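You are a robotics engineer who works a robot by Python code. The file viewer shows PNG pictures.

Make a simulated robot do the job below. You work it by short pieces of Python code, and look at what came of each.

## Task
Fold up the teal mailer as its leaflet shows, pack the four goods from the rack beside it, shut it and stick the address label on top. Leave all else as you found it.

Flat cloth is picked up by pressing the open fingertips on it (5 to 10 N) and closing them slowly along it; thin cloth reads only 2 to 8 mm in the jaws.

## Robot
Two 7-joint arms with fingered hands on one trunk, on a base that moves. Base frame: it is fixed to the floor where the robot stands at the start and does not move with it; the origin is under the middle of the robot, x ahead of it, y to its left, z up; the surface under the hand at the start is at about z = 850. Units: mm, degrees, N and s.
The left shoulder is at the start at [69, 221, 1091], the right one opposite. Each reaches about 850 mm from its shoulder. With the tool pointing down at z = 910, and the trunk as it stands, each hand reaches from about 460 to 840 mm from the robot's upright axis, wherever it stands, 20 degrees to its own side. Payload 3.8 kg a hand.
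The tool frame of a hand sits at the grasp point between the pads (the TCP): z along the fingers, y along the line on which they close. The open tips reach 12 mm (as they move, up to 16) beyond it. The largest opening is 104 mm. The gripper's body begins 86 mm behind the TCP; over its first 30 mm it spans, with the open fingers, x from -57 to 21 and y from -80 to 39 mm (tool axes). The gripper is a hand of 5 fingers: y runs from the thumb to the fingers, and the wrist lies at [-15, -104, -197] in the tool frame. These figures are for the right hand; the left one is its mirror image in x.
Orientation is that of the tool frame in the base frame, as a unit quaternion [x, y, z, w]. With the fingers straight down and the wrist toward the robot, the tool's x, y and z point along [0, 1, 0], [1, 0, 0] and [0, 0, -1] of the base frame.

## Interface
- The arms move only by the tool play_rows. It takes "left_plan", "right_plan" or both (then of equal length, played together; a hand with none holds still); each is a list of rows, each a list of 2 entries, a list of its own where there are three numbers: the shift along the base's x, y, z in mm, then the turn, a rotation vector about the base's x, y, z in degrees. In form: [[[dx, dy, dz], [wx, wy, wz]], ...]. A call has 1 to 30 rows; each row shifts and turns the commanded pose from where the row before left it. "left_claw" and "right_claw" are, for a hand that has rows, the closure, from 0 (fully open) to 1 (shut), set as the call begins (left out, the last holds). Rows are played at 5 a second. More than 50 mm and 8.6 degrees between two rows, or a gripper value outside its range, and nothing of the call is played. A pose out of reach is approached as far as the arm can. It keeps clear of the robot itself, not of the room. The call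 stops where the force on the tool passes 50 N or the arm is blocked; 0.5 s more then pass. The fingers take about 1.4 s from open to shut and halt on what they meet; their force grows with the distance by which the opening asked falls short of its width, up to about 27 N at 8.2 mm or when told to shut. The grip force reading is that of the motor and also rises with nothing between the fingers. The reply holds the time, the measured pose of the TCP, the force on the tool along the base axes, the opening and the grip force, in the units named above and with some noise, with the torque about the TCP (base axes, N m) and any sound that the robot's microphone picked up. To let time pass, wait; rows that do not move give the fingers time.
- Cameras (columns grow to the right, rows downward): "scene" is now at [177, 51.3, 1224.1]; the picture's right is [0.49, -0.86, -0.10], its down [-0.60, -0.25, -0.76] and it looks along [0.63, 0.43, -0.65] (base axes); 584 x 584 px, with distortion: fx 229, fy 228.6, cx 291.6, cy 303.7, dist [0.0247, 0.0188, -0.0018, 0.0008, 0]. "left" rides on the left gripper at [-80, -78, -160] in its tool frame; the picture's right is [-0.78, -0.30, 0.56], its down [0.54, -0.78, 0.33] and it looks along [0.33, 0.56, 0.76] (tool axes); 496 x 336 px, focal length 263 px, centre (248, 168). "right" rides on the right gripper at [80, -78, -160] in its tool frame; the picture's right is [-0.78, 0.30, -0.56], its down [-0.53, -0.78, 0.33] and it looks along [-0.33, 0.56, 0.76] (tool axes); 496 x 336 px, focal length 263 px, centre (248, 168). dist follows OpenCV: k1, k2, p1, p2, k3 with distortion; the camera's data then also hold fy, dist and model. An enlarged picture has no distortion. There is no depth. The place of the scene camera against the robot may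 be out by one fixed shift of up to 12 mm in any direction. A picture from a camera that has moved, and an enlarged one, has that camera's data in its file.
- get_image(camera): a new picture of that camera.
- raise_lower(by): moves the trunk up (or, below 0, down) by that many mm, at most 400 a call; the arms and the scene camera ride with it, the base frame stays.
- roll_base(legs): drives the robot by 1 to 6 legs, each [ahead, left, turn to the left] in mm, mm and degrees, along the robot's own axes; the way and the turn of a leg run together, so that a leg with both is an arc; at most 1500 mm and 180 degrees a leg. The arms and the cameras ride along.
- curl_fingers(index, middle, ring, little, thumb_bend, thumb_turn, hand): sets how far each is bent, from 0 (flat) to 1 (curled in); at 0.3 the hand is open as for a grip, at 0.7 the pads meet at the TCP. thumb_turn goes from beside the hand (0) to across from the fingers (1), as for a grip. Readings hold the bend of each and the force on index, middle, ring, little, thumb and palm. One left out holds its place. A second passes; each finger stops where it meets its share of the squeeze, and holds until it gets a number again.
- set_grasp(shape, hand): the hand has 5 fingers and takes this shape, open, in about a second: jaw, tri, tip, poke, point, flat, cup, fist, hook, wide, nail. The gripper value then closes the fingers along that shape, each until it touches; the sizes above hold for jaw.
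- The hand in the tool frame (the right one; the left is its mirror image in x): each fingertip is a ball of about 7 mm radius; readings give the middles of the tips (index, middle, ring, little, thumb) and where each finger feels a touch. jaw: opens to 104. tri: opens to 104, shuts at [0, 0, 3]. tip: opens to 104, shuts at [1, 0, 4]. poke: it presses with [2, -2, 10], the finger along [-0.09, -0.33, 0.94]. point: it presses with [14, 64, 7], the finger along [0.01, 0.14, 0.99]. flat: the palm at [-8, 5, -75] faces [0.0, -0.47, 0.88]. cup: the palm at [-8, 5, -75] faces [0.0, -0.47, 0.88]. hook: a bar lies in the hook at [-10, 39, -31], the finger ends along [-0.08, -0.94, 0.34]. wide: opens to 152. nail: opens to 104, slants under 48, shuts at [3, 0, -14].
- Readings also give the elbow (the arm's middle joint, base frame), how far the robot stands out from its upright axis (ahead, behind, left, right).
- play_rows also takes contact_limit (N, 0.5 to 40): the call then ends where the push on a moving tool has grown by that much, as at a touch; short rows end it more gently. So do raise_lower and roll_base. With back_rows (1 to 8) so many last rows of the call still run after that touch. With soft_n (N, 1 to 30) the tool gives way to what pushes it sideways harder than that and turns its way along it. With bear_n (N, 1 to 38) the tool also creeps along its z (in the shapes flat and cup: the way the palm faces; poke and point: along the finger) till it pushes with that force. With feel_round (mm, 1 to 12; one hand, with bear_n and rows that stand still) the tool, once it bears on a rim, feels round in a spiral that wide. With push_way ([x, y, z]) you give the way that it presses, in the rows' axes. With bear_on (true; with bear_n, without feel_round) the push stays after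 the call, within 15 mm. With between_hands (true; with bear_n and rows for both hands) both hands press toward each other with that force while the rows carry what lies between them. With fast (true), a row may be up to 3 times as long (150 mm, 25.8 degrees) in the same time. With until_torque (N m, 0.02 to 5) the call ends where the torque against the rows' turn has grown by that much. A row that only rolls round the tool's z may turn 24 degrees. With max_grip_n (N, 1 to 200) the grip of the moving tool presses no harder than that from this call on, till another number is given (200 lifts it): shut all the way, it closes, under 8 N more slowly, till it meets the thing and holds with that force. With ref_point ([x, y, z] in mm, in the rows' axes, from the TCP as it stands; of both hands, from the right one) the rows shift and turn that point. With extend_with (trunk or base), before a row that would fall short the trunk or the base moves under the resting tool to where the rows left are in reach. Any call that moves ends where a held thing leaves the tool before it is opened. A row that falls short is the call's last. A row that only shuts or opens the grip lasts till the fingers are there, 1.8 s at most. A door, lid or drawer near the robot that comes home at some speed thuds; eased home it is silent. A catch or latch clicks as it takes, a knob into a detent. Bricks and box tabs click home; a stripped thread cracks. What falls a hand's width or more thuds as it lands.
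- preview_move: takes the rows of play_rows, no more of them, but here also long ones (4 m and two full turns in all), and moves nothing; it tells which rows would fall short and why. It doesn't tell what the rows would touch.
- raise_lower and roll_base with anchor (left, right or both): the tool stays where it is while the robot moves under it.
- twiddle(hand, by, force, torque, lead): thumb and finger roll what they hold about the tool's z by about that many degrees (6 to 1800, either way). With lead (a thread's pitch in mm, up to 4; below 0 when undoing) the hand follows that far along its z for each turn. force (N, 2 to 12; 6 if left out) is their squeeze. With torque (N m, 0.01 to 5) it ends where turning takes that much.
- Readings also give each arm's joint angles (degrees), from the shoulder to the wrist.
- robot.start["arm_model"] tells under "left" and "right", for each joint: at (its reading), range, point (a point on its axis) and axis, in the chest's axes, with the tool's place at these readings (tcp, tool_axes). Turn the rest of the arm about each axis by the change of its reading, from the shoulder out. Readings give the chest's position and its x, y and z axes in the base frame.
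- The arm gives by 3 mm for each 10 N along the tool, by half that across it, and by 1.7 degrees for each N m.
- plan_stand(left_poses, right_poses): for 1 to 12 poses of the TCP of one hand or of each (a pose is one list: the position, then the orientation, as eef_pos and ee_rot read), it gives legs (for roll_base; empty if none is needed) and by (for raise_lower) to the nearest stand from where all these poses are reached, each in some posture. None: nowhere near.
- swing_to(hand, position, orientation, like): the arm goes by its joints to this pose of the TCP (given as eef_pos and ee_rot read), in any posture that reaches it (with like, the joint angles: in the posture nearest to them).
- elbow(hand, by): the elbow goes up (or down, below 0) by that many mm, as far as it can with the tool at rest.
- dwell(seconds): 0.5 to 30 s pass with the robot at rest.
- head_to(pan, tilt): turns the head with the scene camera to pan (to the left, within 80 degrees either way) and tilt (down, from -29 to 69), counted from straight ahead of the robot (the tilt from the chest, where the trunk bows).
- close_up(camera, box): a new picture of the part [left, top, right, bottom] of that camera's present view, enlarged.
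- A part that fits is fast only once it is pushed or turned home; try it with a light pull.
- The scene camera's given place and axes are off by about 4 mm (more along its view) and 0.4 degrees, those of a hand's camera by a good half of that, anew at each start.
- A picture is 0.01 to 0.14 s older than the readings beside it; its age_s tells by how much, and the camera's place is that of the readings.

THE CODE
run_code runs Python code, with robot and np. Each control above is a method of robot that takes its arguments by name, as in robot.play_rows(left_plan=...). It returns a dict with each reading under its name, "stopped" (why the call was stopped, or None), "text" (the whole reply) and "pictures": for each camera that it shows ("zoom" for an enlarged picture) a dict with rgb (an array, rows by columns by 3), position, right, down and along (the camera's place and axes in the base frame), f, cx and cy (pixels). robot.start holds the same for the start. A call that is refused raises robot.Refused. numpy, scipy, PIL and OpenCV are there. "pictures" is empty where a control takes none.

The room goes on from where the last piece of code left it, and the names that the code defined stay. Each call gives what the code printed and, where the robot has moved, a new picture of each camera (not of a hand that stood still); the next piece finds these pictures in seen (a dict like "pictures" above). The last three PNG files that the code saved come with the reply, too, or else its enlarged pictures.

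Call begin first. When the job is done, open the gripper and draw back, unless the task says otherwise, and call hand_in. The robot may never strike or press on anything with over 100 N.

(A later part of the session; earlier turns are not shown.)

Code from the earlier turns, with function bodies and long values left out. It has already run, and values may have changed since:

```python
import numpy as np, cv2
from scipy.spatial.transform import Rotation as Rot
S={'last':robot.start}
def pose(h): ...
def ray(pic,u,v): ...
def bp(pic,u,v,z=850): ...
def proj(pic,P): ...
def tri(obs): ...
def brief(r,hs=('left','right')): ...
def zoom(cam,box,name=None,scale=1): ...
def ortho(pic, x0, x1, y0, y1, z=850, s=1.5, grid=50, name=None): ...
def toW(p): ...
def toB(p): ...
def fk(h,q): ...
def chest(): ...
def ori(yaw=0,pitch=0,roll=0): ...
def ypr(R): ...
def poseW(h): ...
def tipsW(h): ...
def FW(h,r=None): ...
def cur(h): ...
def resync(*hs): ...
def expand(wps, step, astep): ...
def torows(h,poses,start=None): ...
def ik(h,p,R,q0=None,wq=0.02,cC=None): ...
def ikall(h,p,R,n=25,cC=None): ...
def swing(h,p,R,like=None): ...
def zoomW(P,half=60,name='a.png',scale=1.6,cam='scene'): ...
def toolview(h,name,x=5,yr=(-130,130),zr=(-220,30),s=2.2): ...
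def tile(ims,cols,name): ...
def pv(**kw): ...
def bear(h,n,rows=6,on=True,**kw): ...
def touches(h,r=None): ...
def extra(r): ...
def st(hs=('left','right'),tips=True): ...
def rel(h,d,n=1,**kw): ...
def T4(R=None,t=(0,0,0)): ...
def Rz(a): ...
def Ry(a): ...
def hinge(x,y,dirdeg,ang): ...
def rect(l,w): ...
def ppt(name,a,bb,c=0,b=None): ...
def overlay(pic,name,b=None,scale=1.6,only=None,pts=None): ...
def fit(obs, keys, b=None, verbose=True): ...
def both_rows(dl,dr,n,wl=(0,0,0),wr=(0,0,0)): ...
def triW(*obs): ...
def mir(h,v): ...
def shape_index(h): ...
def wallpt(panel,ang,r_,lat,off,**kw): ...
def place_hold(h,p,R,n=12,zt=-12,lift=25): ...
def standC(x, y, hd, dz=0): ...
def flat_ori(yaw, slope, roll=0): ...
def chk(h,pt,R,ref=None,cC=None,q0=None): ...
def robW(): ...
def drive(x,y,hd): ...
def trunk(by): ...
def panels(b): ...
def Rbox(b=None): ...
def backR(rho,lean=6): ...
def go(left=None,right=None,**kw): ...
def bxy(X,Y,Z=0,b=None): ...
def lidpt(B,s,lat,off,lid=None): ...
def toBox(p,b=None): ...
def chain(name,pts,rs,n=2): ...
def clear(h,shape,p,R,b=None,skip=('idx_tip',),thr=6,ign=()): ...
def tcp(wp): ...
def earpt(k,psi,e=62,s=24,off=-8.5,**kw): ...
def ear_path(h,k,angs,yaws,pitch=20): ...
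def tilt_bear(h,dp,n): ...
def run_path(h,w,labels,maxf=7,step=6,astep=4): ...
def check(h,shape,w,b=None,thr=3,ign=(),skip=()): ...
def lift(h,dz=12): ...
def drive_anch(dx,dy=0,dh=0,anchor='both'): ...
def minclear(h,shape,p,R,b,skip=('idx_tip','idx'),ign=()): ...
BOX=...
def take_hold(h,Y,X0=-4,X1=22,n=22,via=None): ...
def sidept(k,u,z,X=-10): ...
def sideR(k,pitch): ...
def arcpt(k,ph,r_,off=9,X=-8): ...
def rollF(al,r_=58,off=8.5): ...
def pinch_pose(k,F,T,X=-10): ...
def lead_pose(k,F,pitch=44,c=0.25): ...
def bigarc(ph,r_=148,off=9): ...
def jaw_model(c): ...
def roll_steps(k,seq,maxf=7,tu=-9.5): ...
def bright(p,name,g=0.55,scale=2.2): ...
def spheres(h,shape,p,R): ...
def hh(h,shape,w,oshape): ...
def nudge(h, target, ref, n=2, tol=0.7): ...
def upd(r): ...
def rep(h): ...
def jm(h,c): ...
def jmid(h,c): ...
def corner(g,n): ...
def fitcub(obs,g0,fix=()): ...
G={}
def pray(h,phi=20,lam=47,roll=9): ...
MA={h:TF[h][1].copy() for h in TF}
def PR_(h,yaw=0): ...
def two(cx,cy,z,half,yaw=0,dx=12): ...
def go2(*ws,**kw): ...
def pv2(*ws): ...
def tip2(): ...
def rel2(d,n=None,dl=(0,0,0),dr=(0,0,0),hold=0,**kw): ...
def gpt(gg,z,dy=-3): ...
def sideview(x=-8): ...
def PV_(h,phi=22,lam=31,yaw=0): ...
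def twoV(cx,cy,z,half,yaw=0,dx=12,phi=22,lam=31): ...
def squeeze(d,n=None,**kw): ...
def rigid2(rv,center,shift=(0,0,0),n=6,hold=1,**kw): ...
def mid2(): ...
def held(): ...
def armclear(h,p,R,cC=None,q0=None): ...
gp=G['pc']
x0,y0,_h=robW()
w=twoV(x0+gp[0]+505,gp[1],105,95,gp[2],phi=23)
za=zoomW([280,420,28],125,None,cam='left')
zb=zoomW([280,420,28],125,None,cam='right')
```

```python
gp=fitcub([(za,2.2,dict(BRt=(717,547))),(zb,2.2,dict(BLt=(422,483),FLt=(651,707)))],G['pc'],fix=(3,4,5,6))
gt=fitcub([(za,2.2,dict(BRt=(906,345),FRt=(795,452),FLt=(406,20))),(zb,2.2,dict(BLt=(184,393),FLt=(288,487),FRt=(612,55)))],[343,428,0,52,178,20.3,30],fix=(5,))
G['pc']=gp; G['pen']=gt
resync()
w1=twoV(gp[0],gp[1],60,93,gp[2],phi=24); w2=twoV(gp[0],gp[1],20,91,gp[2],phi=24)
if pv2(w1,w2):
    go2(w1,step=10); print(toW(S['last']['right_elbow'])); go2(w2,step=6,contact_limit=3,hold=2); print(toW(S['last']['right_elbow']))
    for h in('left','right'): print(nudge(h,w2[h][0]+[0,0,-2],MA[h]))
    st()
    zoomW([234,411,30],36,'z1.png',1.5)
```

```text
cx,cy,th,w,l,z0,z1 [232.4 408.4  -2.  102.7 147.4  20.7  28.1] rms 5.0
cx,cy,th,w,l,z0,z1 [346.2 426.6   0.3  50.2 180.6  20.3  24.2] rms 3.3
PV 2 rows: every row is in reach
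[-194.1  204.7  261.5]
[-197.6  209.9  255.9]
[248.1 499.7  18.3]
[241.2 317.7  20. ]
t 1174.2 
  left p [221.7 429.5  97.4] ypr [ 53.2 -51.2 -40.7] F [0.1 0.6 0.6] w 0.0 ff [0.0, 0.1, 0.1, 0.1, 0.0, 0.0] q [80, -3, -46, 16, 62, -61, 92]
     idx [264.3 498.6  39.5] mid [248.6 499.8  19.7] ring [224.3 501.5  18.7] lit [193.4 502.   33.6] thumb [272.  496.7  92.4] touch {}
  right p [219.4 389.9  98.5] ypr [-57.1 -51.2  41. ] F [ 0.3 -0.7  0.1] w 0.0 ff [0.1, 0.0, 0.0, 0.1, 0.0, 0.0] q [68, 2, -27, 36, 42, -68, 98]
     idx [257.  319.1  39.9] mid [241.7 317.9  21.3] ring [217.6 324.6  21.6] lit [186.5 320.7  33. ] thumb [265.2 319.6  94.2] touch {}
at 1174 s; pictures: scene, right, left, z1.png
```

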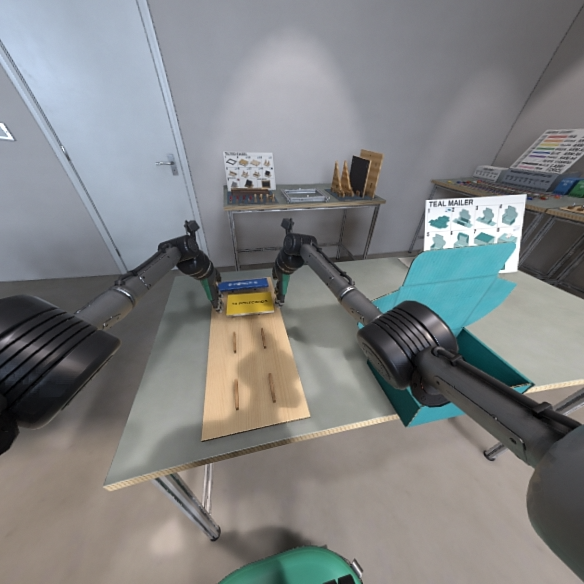

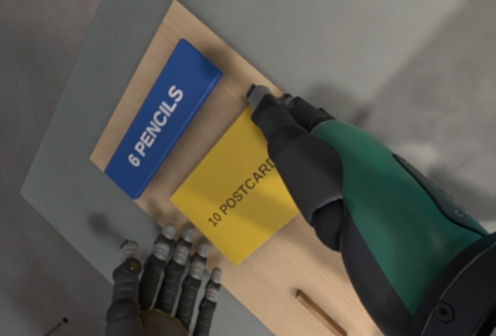

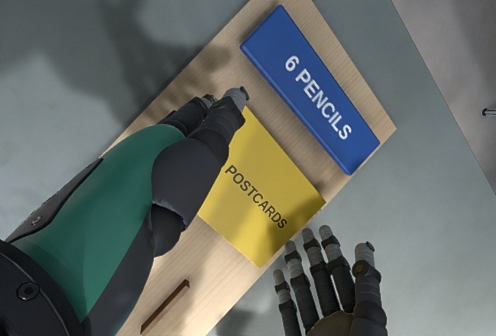

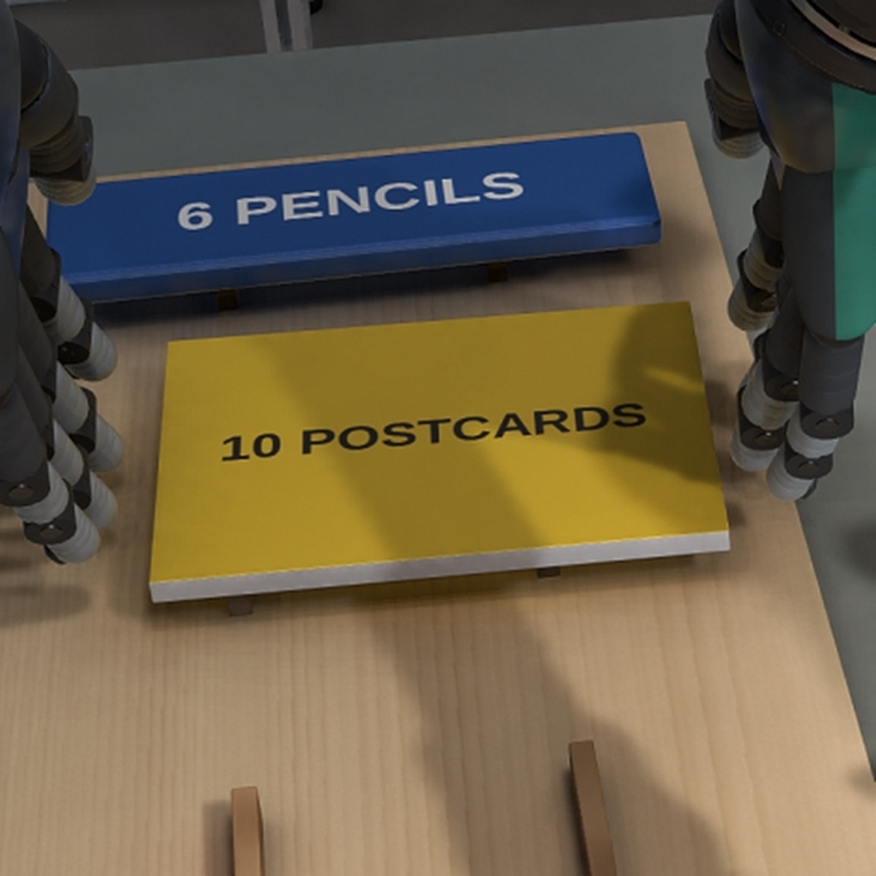

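```python
r=upd(robot.set_grasp(shape='flat',hand='right')); print(r['right_bend'],r['right_fingertips']); st(('right',))
rel2((0,0,0),n=1,dl=(0,0,-1),dr=(0,0,-3),hold=2); st()
squeeze(9); tip2()
for i in range(8):
    f=(FW('left')[1]-FW('right')[1])/2
    if f>5.5: break
    squeeze(2); print(i); tip2()
rel2((-3,0,12),n=6,hold=3); tip2()
zoomW([234,411,40],36,'z1.png',1.5)
```

```text
[0.0, 0.0, 0.02, 0.0, 0.7, 0.0] [[11.6, 95.7, -23.8], [-9.9, 105.6, -19.6], [-31.9, 93.7, -19.6], [-55.5, 76.2, -35.5], [41.4, 55.9, -47.1]]
t 1175.1 
  right p [219.3 389.9  98.4] ypr [-57.1 -51.2  41. ] F [-0.   0.5 -0.4] w 0.0 ff [0.0, 0.1, 0.0, 0.0, 0.0, 0.0] q [68, 2, -27, 36, 42, -68, 98]
     idx [256.9 319.1  39.8] mid [241.6 317.9  21.2] ring [217.5 324.6  21.5] lit [186.4 320.7  32.9] thumb [265.1 319.6  94.1] touch {}
t 1176.1 
  left p [220.7 430.5  98.1] ypr [ 53.3 -51.3 -40.7] F [-0.3  0.1 -0.1] w 0.0 ff [0.0, 0.0, 0.0, 0.0, 0.0, 0.0] q [79, -2, -46, 18, 62, -61, 93]
     idx [263.1 499.5  40. ] mid [247.4 500.7  20.2] ring [223.1 502.3  19.3] lit [192.3 502.8  34.2] thumb [271.  497.7  92.9] touch {}
  right p [220.2 391.5  94.1] ypr [-57.1 -51.2  41. ] F [-0.2 -0.5 -0.1] w 0.0 ff [0.0, 0.0, 0.0, 0.0, 0.1, 0.0] q [68, 2, -27, 36, 42, -68, 98]
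     idx [257.8 320.7  35.5] mid [242.6 319.5  16.9] ring [218.5 326.2  17.2] lit [187.3 322.3  28.6] thumb [266.1 321.2  89.8] touch {}
   left mid [247.1 492.2  17.5] F [0.2 0.5 0.6] [0.0, 0.6, 0.5, 0.0, 0.0, 0.1] {'mid': [247.1, 486.4, 18.0], 'ring': [224.2, 488.3, 17.7]}
   right mid [241.7 327.   15.8] F [-0.5 -2.   0. ] [0.1, 0.1, 1.2, 0.1, 0.1, 0.0] {'ring': [217.3, 340.2, 18.9]}
0
   left mid [246.5 488.8  17. ] F [0.2 0.4 0.1] [0.0, 0.3, 0.2, 0.1, 0.0, 0.0] {}
   right mid [241.7 327.5  14.5] F [-0.1  0.3 -0.1] [0.1, 0.0, 0.3, 0.0, 0.0, 0.1] {}
1
   left mid [246.8 487.6  18.9] F [-0.3  1.3  0.4] [0.1, 0.6, 0.7, 0.0, 0.1, 0.1] {'mid': [246.4, 482.2, 19.6], 'ring': [223.3, 482.7, 18.4]}
   right mid [241.  330.2  13.8] F [ 0.4  0.  -0.2] [0.1, 0.6, 0.7, 0.1, 0.0, 0.0] {'mid': [241.7, 335.3, 16.9], 'ring': [216.8, 336.9, 17.6]}
2
   left mid [246.7 491.1  18.9] F [ 0.6  2.4 -0.9] [0.1, 0.9, 1.0, 0.0, 0.1, 0.0] {'mid': [246.2, 486.9, 19.2], 'ring': [222.6, 486.8, 20.0]}
   right mid [241.9 331.3  15.1] F [-0.4 -2.  -1. ] [0.0, 1.0, 1.0, 0.1, 0.0, 0.1] {'mid': [242.0, 336.4, 17.7], 'ring': [217.2, 337.5, 17.9]}
3
   left mid [245.7 487.7  18.4] F [-0.4  4.  -0.8] [0.0, 1.7, 2.3, 0.1, 0.0, 0.1] {'mid': [246.3, 484.4, 19.9], 'ring': [221.9, 484.6, 19.2]}
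   right mid [243.  332.4  15.2] F [-0.8 -4.3  0.1] [0.1, 2.4, 1.9, 0.2, 0.0, 0.0] {'mid': [243.3, 336.2, 17.5], 'ring': [219.2, 336.7, 18.1]}
4
   left mid [245.9 487.9  18.5] F [1.5 5.6 0.5] [0.1, 2.3, 3.5, 0.0, 0.0, 0.0] {'mid': [245.8, 482.6, 20.7], 'ring': [222.0, 484.9, 20.1]}
   right mid [241.  332.   16.3] F [-0.6 -5.6 -0.5] [0.0, 2.7, 2.8, 0.4, 0.0, 0.0] {'mid': [239.9, 334.0, 18.9], 'ring': [217.1, 335.7, 19.5]}
   left mid [244.1 488.5  31. ] F [ 0.1  5.9 -0.5] [0.0, 2.8, 3.8, 0.0, 0.1, 0.0] {'mid': [244.4, 482.9, 31.7], 'ring': [220.4, 484.5, 31.1]}
   right mid [240.1 332.9  27.4] F [ 0.3 -6.4 -0.5] [0.0, 4.2, 2.1, 0.1, 0.1, 0.1] {'mid': [239.0, 336.6, 31.2], 'ring': [216.3, 338.2, 31.1]}
at 1186 s; pictures: scene, right, left, z1.png
```

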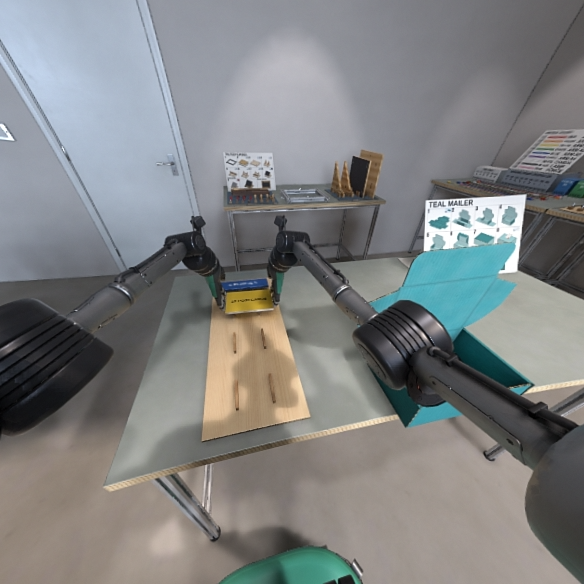

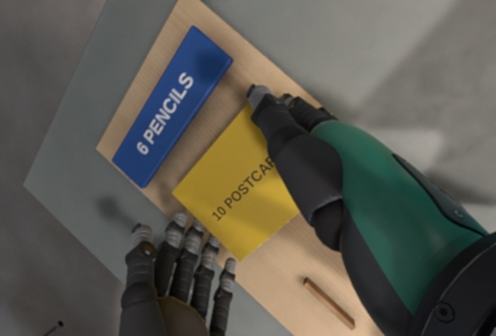

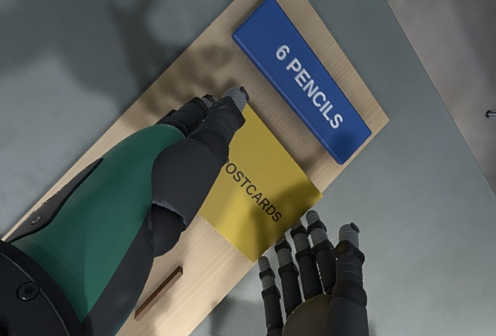

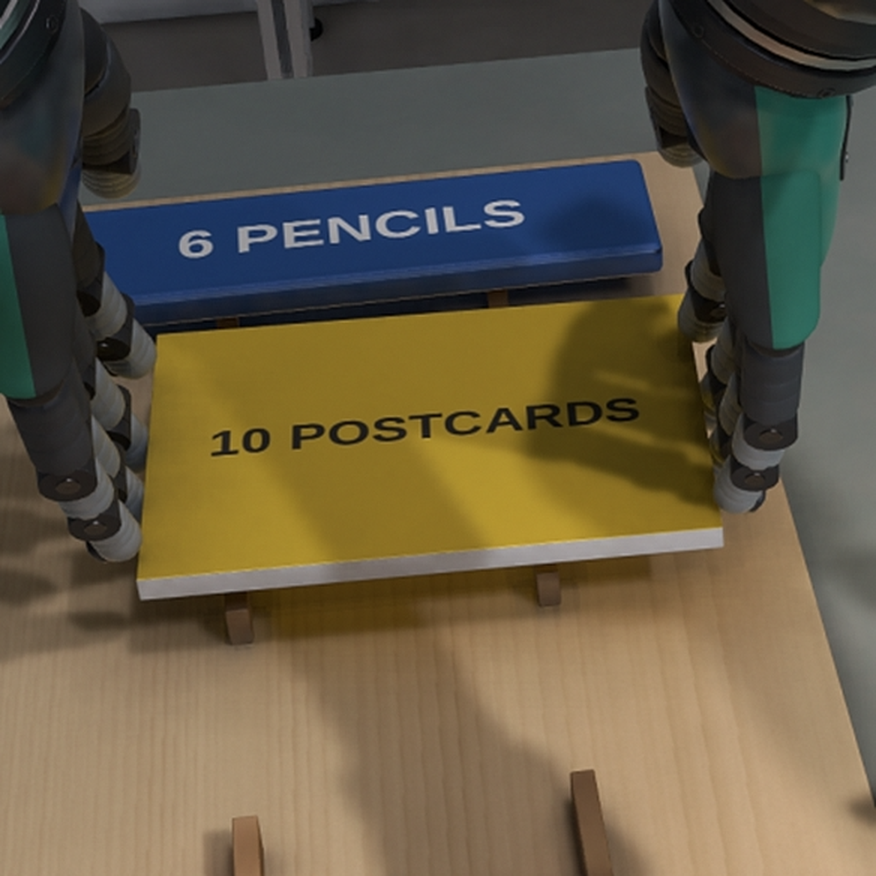

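```python
rel2((-15,0,35),n=7); tip2()
if held():
    r=upd(robot.roll_base(legs=[[-200,0,0]])); extra(r)
    rigid2((0,0,2.4),mid2(),(-80,15,48),n=14); tip2()
if held():
    m=mid2()
    r=upd(robot.roll_base(legs=[[float(-128-m[0]),0,0]])); extra(r); m=mid2()
    r=upd(robot.roll_base(legs=[[0,float(0-m[1]),0]])); extra(r); tip2(); print(robW())
    upd(robot.head_to(pan=0,tilt=38))
    z1=zoomW([-125,0,70],65,'z1.png',1.6)
```

```text
left mid [229.1 487.4  64.9] F [-1.2  5.3 -0.4] [0.0, 1.0, 5.0, 0.0, 0.0, 0.0] {'mid': [228.8, 482.8, 66.7], 'ring': [204.8, 483.5, 65.6]}
   right mid [223.7 332.4  62.7] F [ 0.8 -6.5  0.8] [0.1, 4.2, 1.7, 0.1, 0.0, 0.1] {'mid': [223.3, 337.2, 67.4], 'ring': [199.3, 337.9, 65.7]}
   left mid [-52.6 505.1 112.9] F [-0.9  6.3 -0.5] [0.0, 3.0, 3.3, 0.1, 0.1, 0.0] {'mid': [-52.7, 500.3, 114.2], 'ring': [-76.2, 501.1, 114.4]}
   right mid [-53.  348.8 111.2] F [ 0.9 -6.5 -0.6] [0.1, 3.3, 2.8, 0.5, 0.0, 0.1] {'mid': [-55.1, 352.6, 116.9], 'ring': [-79.3, 353.1, 115.7], 'lit': [-107.8, 353.7, 121.9]}
   left mid [-131.2   78.9  113.9] F [-0.5  6.1 -1.5] [0.0, 2.6, 3.7, 0.1, 0.1, 0.0] {'mid': [-131.4, 74.6, 115.0], 'ring': [-154.1, 74.5, 114.8]}
   right mid [-128.4  -76.   110.6] F [-1.2 -5.3  0.9] [0.5, 2.5, 0.7, 3.1, 0.1, 0.0] {'idx': [-112.1, -72.9, 124.4], 'mid': [-130.9, -72.3, 118.0], 'ring': [-154.8, -71.5, 119.1], 'lit': [-183.4, -71.7, 124.9]}
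(np.float64(-778.752195743343), np.float64(4.221099278577294), np.float64(-0.21566055115777516))
at 1213 s; pictures: scene, right, left, z1.png
```

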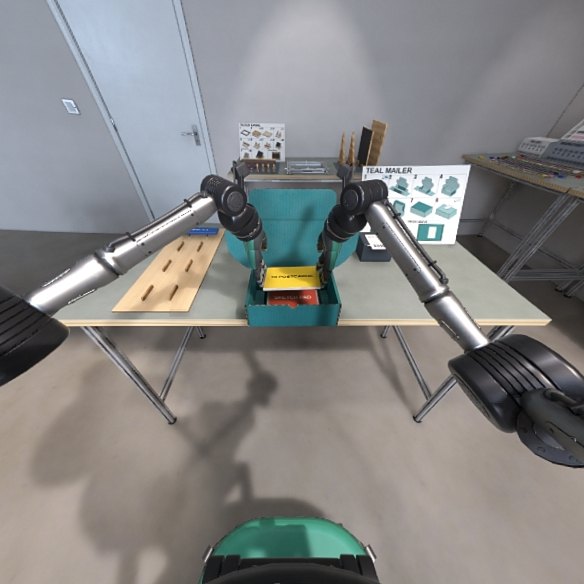

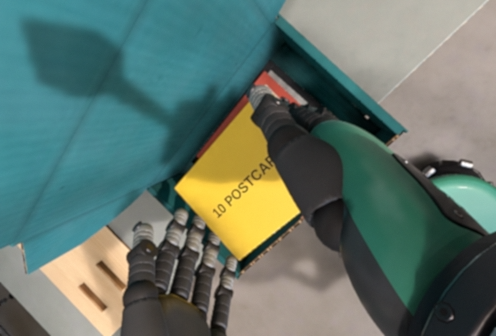

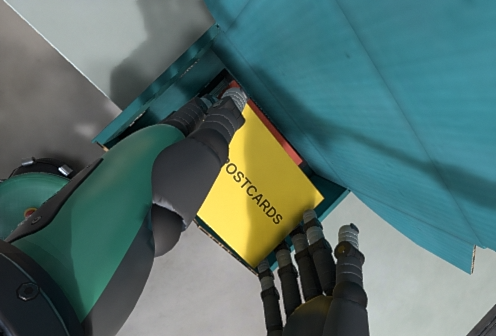

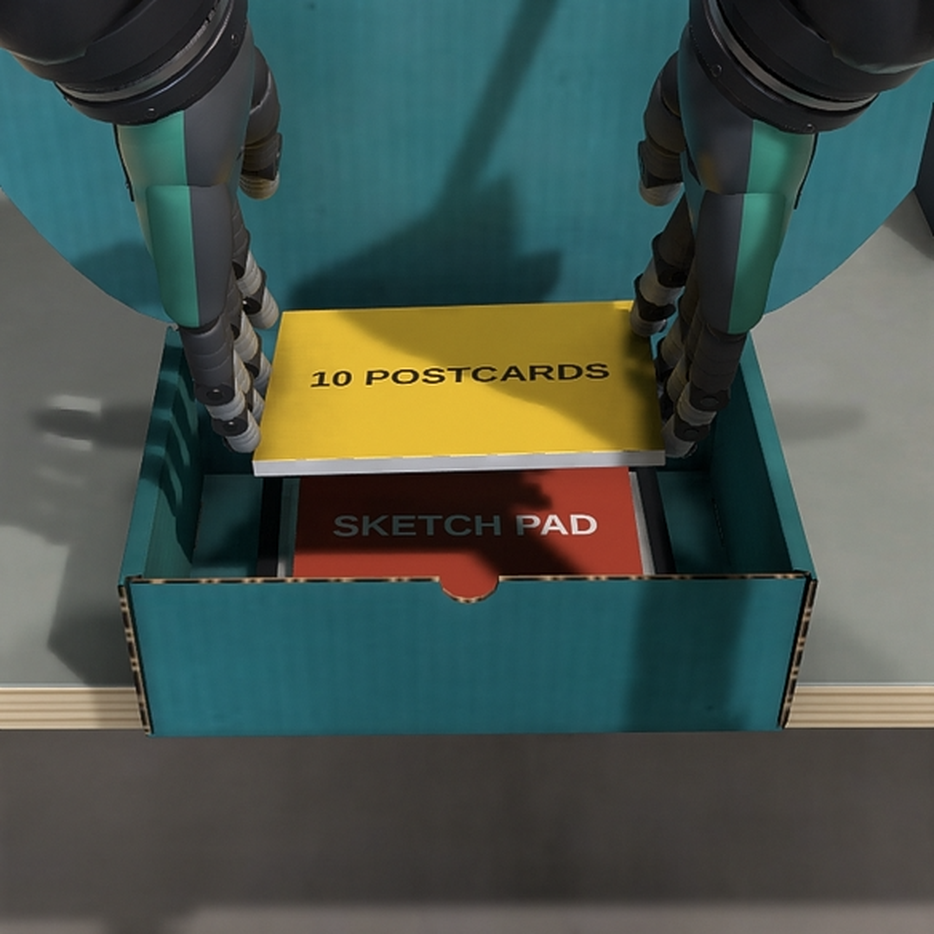

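```python
rel2((29,-1.5,0),n=5); rel2((0,0,-50),n=8); tip2()
if held():
    rel2((0,0,-27),n=6,contact_limit=4); tip2()
    r=rel2((0,0,-14),n=12,contact_limit=2.5); tip2()
    squeeze(-8,n=6); tip2(); squeeze(-6,n=4); tip2()
    rel2((0,0,20),n=4); rel2((-15,0,85),n=10)
    z1=zoomW([-125,0,50],62,'z1.png',1.6)
```

```text
left mid [-101.7   77.5   63.1] F [-0.4  5.9  0.2] [0.0, 1.2, 4.7, 0.0, 0.0, 0.0] {'mid': [-101.7, 73.5, 63.9], 'ring': [-125.7, 72.7, 64.5]}
   right mid [-100.5  -77.1   62.8] F [-0.8 -5.7  0.8] [0.4, 2.4, 0.1, 3.5, 0.0, 0.0] {'idx': [-84.7, -73.5, 76.8], 'mid': [-103.4, -73.8, 71.0], 'lit': [-155.7, -72.5, 76.6]}
   left mid [-100.3   77.3   35.3] F [ 1.4  5.7 -0.9] [0.1, 1.8, 4.4, 0.0, 0.0, 0.1] {'mid': [-100.2, 72.5, 36.7], 'ring': [-124.9, 73.1, 36.5]}
   right mid [-101.2  -77.4   35.3] F [-1.2 -5.6 -0.3] [0.7, 2.0, 0.0, 4.2, 0.0, 0.0] {'idx': [-84.8, -74.1, 48.8], 'mid': [-103.9, -73.8, 42.8], 'lit': [-156.1, -70.2, 49.8]}
   > stopped in row 10 (right hand): the force on the tool changed by as much as was asked; the commanded pose now lies on the row's line, as far along as the tool got
   left mid [-100.    81.5   27.5] F [-0.   4.2 -0.1] [0.0, 0.1, 4.1, 0.0, 0.1, 0.1] {'ring': [-124.5, 71.8, 30.8]}
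   right mid [-98.8 -81.3  26.8] F [-1.2 -3.9  0.2] [0.5, 2.7, 0.1, 1.4, 0.1, 0.0] {'idx': [-83.5, -76.7, 40.4], 'mid': [-100.8, -76.8, 34.1], 'lit': [-153.2, -74.7, 40.1]}
   left mid [-100.5   84.4   28.2] F [-0.1  0.1 -0.2] [0.0, 0.0, 0.0, 0.0, 0.0, 0.0] {}
   right mid [-99.1 -85.8  26.1] F [-0.3 -0.2 -0.1] [0.0, 0.0, 0.0, 0.0, 0.0, 0.1] {}
   left mid [-99.7  91.4  26.9] F [ 0.3 -1.  -0.4] [0.0, 0.0, 0.0, 0.0, 0.0, 0.0] {}
   right mid [-98.2 -93.3  27.1] F [ 0.5 -0.2  0. ] [0.0, 0.0, 0.0, 0.0, 0.0, 0.0] {}
at 1228 s; pictures: scene, right, left, z1.png
```

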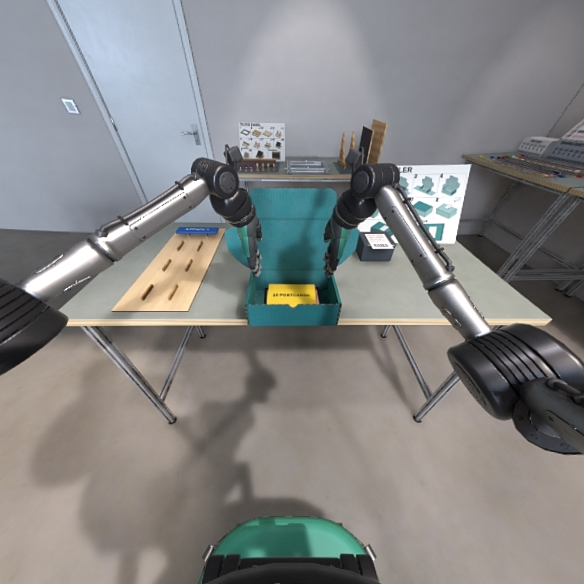

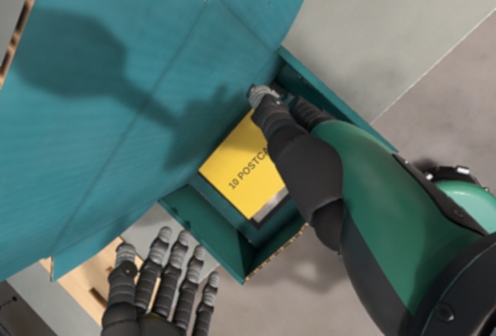

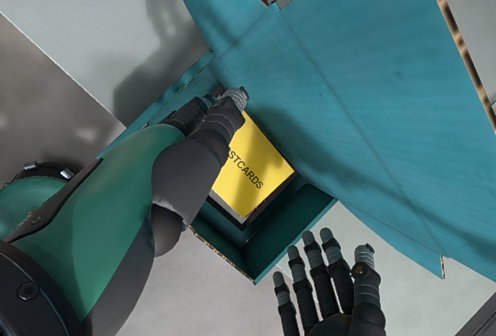

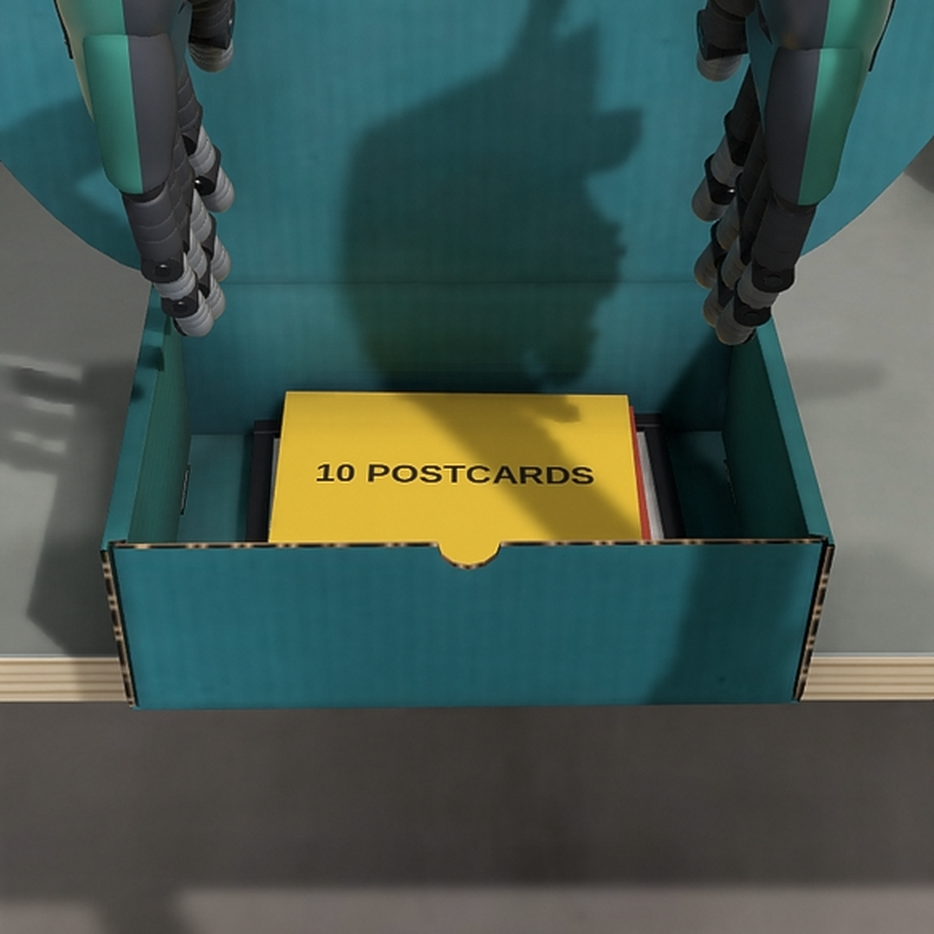

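```python
drive(-980,200,0)
qp=np.array([-12,20,0,45,0,0,0.]); pp,RR,pts,_=fk('right',qp); c,C=chest()
r=upd(robot.swing_to(hand='right',position=(C@pp+c).tolist(),orientation=Rot.from_matrix(C@RR).as_quat().tolist(),like=qp.tolist())); extra(r); resync()
x0,y0,_h=robW(); gt=G['pen']; Rg=ori(gt[2],0,-3)
w=[(np.array([x0+680,y0+175,190]),Rg)]
if pv(left=w): go(left=w,step=20,astep=6)
upd(robot.set_grasp(shape='jaw',hand='left')); resync()
trunk(-95)
w=[(np.array([x0+gt[0]+430,y0+175,95]),Rg)]
if pv(left=w): go(left=w,left_claw=0.28,step=20)
st(('left',)); print(toW(S['last']['left_elbow']))
```

```text
robot [-980.4  200.    -0.1]
PV 11 rows: every row is in reach
chest [-958.8  202.2  265.5]
PV 3 rows: every row is in reach
t 1241.4 
  left p [-204.2  375.7   92.4] ypr [ 0.2 -0.1 -3. ] F [0.4 0.7 0.4] w 75.2 ff [0.1, 0.0, 0.0, 0.1, 0.1, 0.1] q [91, 10, -43, 34, 40, -68, 15]
     idx [-160.1  369.5   88.1] mid [-160.8  387.2   87.1] ring [-158.4  402.5   90.7] lit [-157.6  419.7  104.2] thumb [-248.9  374.6   89.3] touch {}
[-630.3  453.8  229.8]
at 1241 s; pictures: scene, right, left
```

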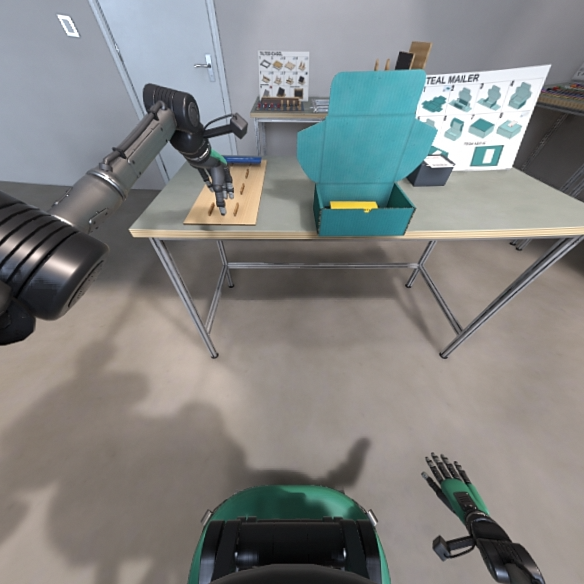

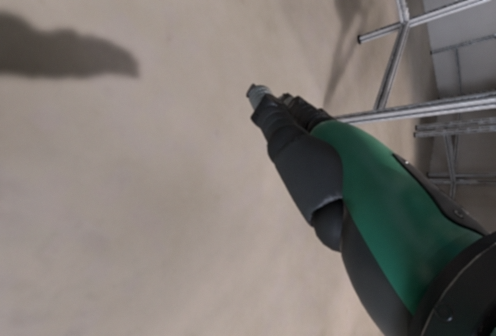

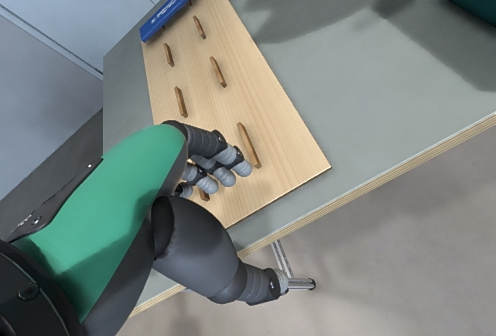

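```python
upd(robot.head_to(pan=10,tilt=40))
drive(-560,250,0)
x0,y0,_h=robW()
r=upd(robot.roll_base(legs=[[float(-436-x0),0,0]],contact_limit=8)); extra(r); resync(); print(robW(),r['stands out'])
w=[(gpt(gt,55),Rg)]
if pv(left=w+[(gpt(gt,26),Rg)]):
    go(left=w,step=10); nudge('left',gpt(gt,55),np.zeros(3)); st(('left',)); print(toW(S['last']['left_elbow']))
    zs=zoomW(gpt(gt,30),32,'z1.png',1.5)
```

```text
robot [-558.3  252.7   -0. ]
(np.float64(-435.5859897268825), np.float64(255.8961974672302), np.float64(0.1843394488422252)) [849.0, 343.0, 335.0, 499.0]
PV 2 rows: every row is in reach
t 1252.4 
  left p [348.  423.2  54.2] ypr [ 0.2 -0.  -2.9] F [-0.3 -0.3 -0.1] w 75.1 ff [0.1, 0.0, 0.0, 0.1, 0.0, 0.0] q [92, 6, -43, 22, 39, -60, 12]
     idx [392. 417.  50.] mid [391.3 434.6  49. ] ring [393.7 449.9  52.6] lit [394.5 467.2  66.1] thumb [303.3 422.1  51. ] touch {}
[-83.7 485.2 232.5]
at 1252 s; pictures: scene, right, left, z1.png
```

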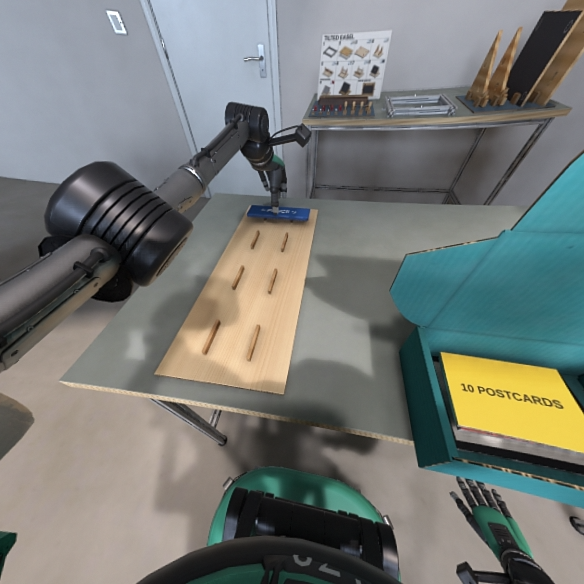

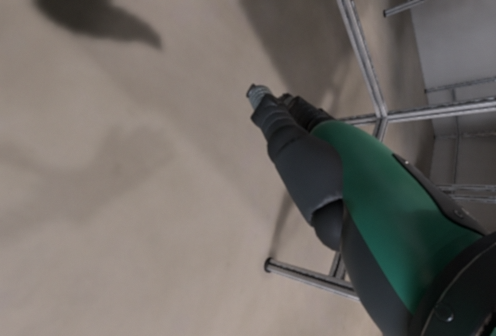

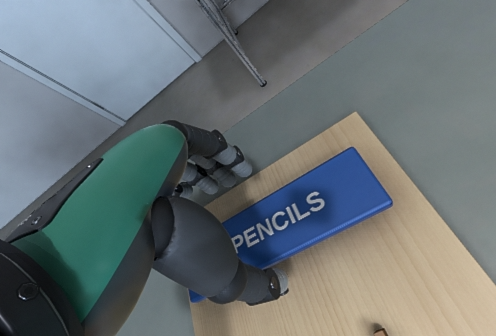

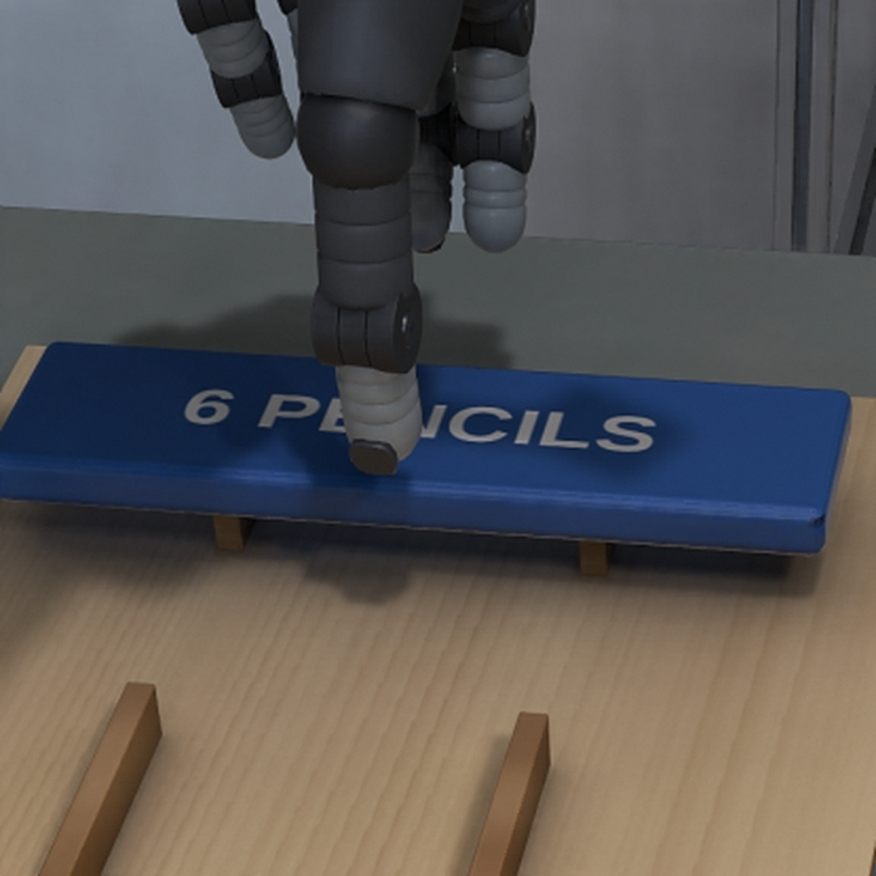

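```python
print(toW(bp(seen['left'],352,147,880)),toW(bp(seen['left'],391,200,880)))
go(left=(gpt(gt,29),Rg),step=6,contact_limit=4); print(nudge('left',gpt(gt,27),np.zeros(3)))
r=go(left=cur('left'),left_claw=0.8,max_grip_n=8,hold=8); st(('left',))
r=rel('left',(-3,0,12),6); st(('left',))
zoomW(gpt(gt,30),32,'z1.png',1.5)
```

```text
[368.7 338.7  30. ] [321.  337.7  30. ]
[346.4 423.3  26.5]
t 1256.8 
  left p [346.4 423.4  26.4] ypr [ 0.2 -0.  -2.9] F [0.4 0.  0.9] w 45.6 ff [4.4, 2.2, 1.0, 0.1, 7.8, 0.0] q [89, 5, -43, 21, 39, -57, 11]
     idx [375.4 417.4  22.5] mid [375.6 433.8  21.8] ring [375.7 451.2  23.7] lit [371.3 466.9  36.3] thumb [312.7 422.9  23. ] touch {'idx': [369.9, 416.3, 21.9], 'mid': [368.9, 434.4, 21.8], 'ring': [368.8, 450.9, 23.7], 'thumb': [318.0, 422.7, 22.9]}
t 1258.3 
  left p [343.5 423.   39.4] ypr [ 0.2 -0.  -2.9] F [ 0.   0.1 -0.6] w 45.6 ff [4.4, 2.2, 1.1, 0.1, 7.7, 0.1] q [88, 7, -43, 27, 38, -61, 13]
     idx [372.5 417.   35.5] mid [372.7 433.4  34.8] ring [372.8 450.8  36.7] lit [368.4 466.5  49.3] thumb [309.8 422.5  36. ] touch {'idx': [368.0, 417.0, 35.9], 'mid': [367.0, 433.7, 34.0], 'ring': [365.9, 450.1, 36.9], 'thumb': [316.1, 422.4, 37.0]}
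at 1258 s; pictures: scene, left, z1.png
```

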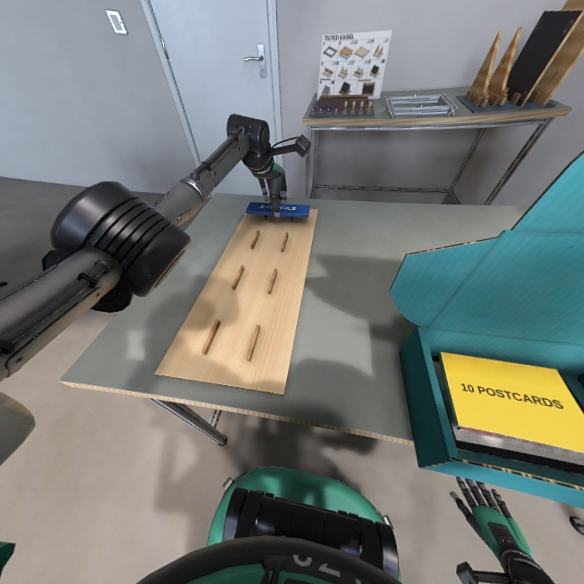

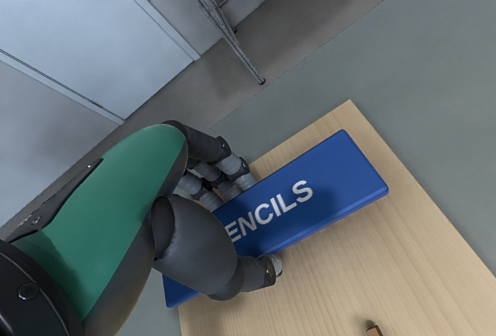

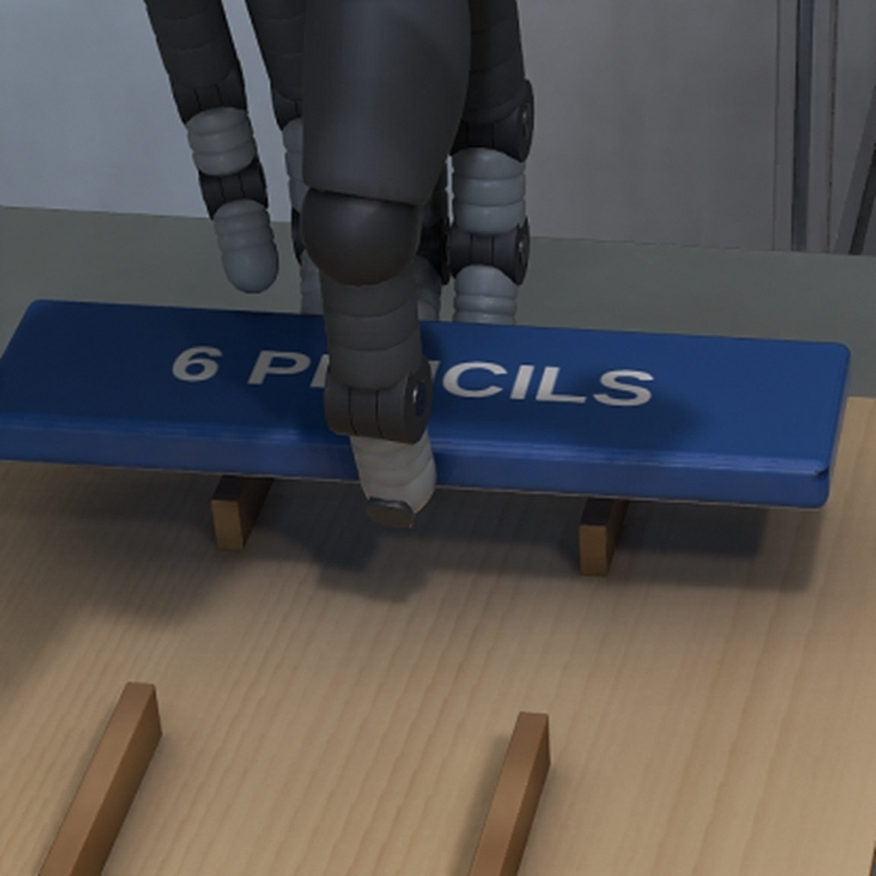

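```python
resync(); p,R=poseW('left')
go(left=(p+[-25,0,45],R),step=8)
r=upd(robot.roll_base(legs=[[-300,0,0]])); extra(r); resync(); p,R=poseW('left')
go(left=(p+[-90,0,125-p[2]],R),step=10); p,R=poseW('left')
r=upd(robot.roll_base(legs=[[float(-135-p[0]),0,0]])); p,R=poseW('left')
r=upd(robot.roll_base(legs=[[0,float(-3-p[1]),0]])); extra(r); resync(); st(('left',)); print(robW(),toW(S['last']['left_elbow']))
upd(robot.head_to(pan=12,tilt=32))
z1=zoomW([-125,0,70],65,'z1.png',1.6)
```

```text
t 1269.7 
  left p [-135.1    4.3  122. ] ypr [ 0.2 -0.1 -3.1] F [-0.  -0.1 -0.9] w 45.6 ff [4.5, 2.5, 0.8, 0.0, 7.8, 0.0] q [75, 27, -38, 83, 39, -89, 31]
     idx [-106.4   -2.1  117.6] mid [-106.5   14.   117.6] ring [-106.4   32.1  120.9] lit [-110.2   47.8  131.7] thumb [-169.6    4.4  119. ] touch {'idx': [-111.2, -2.0, 118.6], 'mid': [-111.8, 14.9, 117.5], 'ring': [-112.3, 32.3, 120.7], 'thumb': [-162.7, 4.5, 119.5]}
(np.float64(-800.4883797115692), np.float64(-165.20716963337088), np.float64(-0.01566055115777587)) [-486.8  172.2  158.3]
at 1271 s; pictures: scene, right, left, z1.png
```

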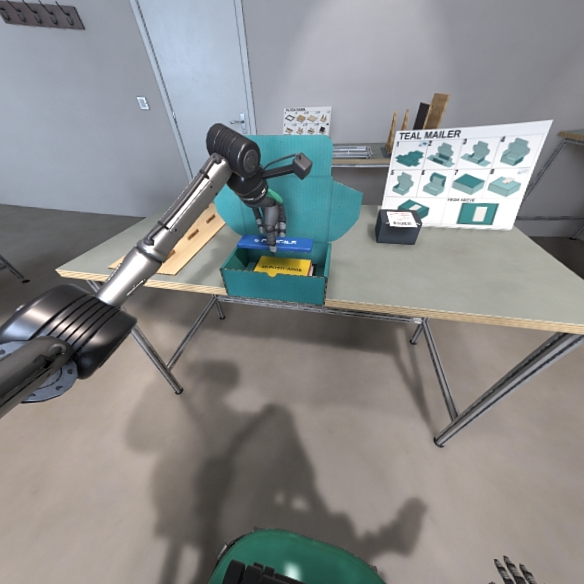

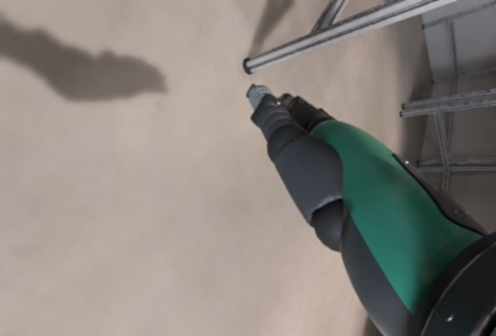

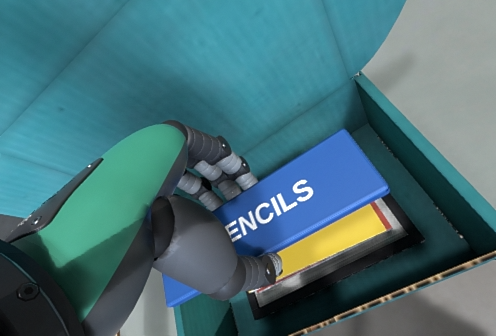

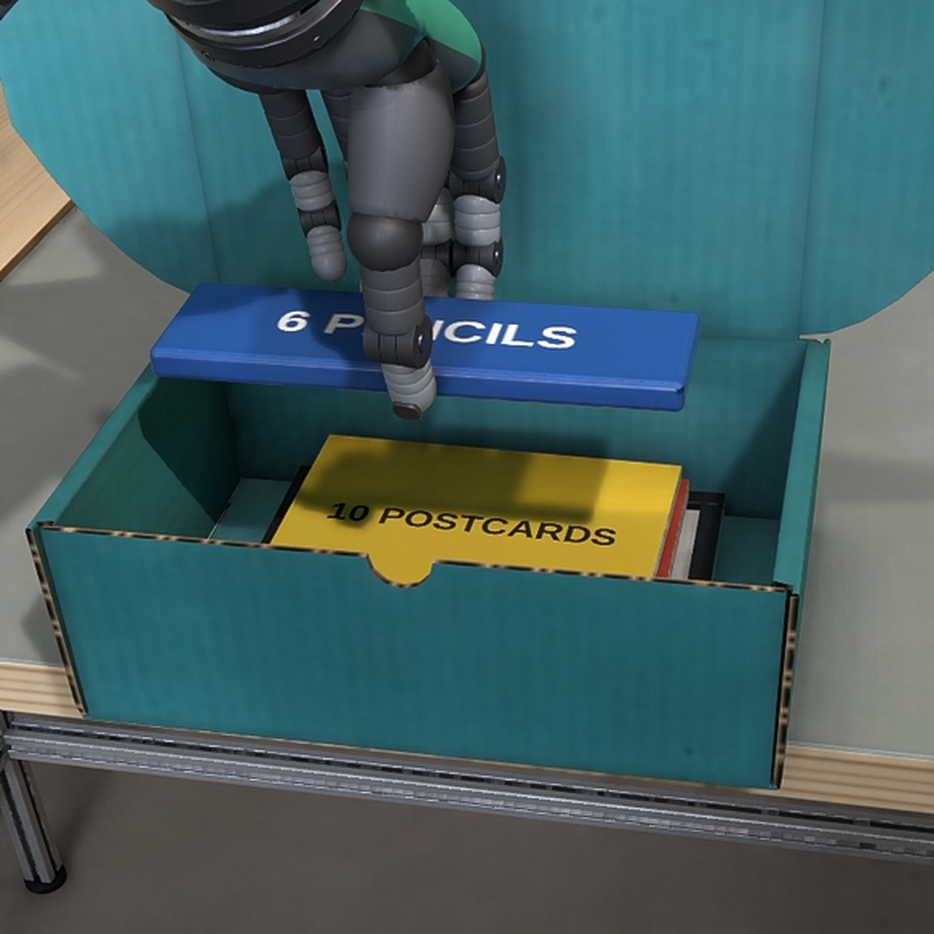

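```python
resync(); p,R=poseW('left')
go(left=[(np.array([-113,-3,110]),R),(np.array([-113,-3,52]),R)],step=8,contact_limit=4); st(('left',))
r=rel('left',(0,0,-18),14,contact_limit=2.5); st(('left',))
go(left=poseW('left'),left_claw=0.42,hold=5); st(('left',))
resync(); p,R=poseW('left'); go(left=[(p+[-3,0,25],R),(p+[-25,0,110],R)],step=10,max_grip_n=200)
z1=zoomW([-125,0,50],62,'z1.png',1.6)
```

```text
t 1274.6 
  left p [-112.4   -4.1   51.5] ypr [ 0.1 -0.2 -2.9] F [-0.1  0.3 -0.5] w 46.4 ff [4.1, 2.6, 1.0, 0.0, 7.7, 0.0] q [70, 25, -40, 76, 35, -80, 30]
     idx [-83.2  -9.1  47.9] mid [-83.2   6.3  48.2] ring [-83.6  23.2  49.4] lit [-87.4  39.3  61.3] thumb [-146.6   -4.4   48.4] touch {'idx': [-88.1, -10.5, 47.7], 'mid': [-88.3, 6.3, 46.8], 'ring': [-89.8, 22.5, 49.8], 'thumb': [-140.1, -3.6, 47.9]}
   > stopped in row 11 (left hand): the force on the tool changed by as much as was asked; the commanded pose now lies on the row's line, as far along as the tool got
t 1277.3 STOP
  left p [-113.1   -3.3   42.7] ypr [ 0.1 -0.  -2.9] F [ 0.1  0.5 -0.8] w 46.5 ff [4.2, 3.0, 0.9, 0.0, 7.7, 0.0] q [69, 25, -40, 76, 35, -79, 30]
     idx [-83.8  -8.3  39.2] mid [-83.9   7.2  39.4] ring [-84.3  24.   40.7] lit [-88.1  40.2  52.6] thumb [-147.3   -3.6   39.5] touch {'idx': [-88.8, -9.5, 39.7], 'mid': [-89.8, 8.1, 38.2], 'ring': [-90.3, 23.9, 41.3], 'thumb': [-141.3, -3.1, 40.6]}
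t 1279.8 
  left p [-113.4   -2.5   43.3] ypr [ 0.1  0.1 -2.9] F [-0.3 -0.6  2.5] w 61.4 ff [0.0, 2.9, 0.1, 0.0, 0.1, 0.0] q [69, 25, -40, 76, 35, -78, 30]
     idx [-76.   -8.4  40.5] mid [-74.9   8.7  39.3] ring [-75.7  25.4  41.8] lit [-74.4  41.2  53.1] thumb [-152.3   -2.4   39.6] touch {'mid': [-74.9, 12.1, 30.8]}
at 1283 s; pictures: scene, left, z1.png
```

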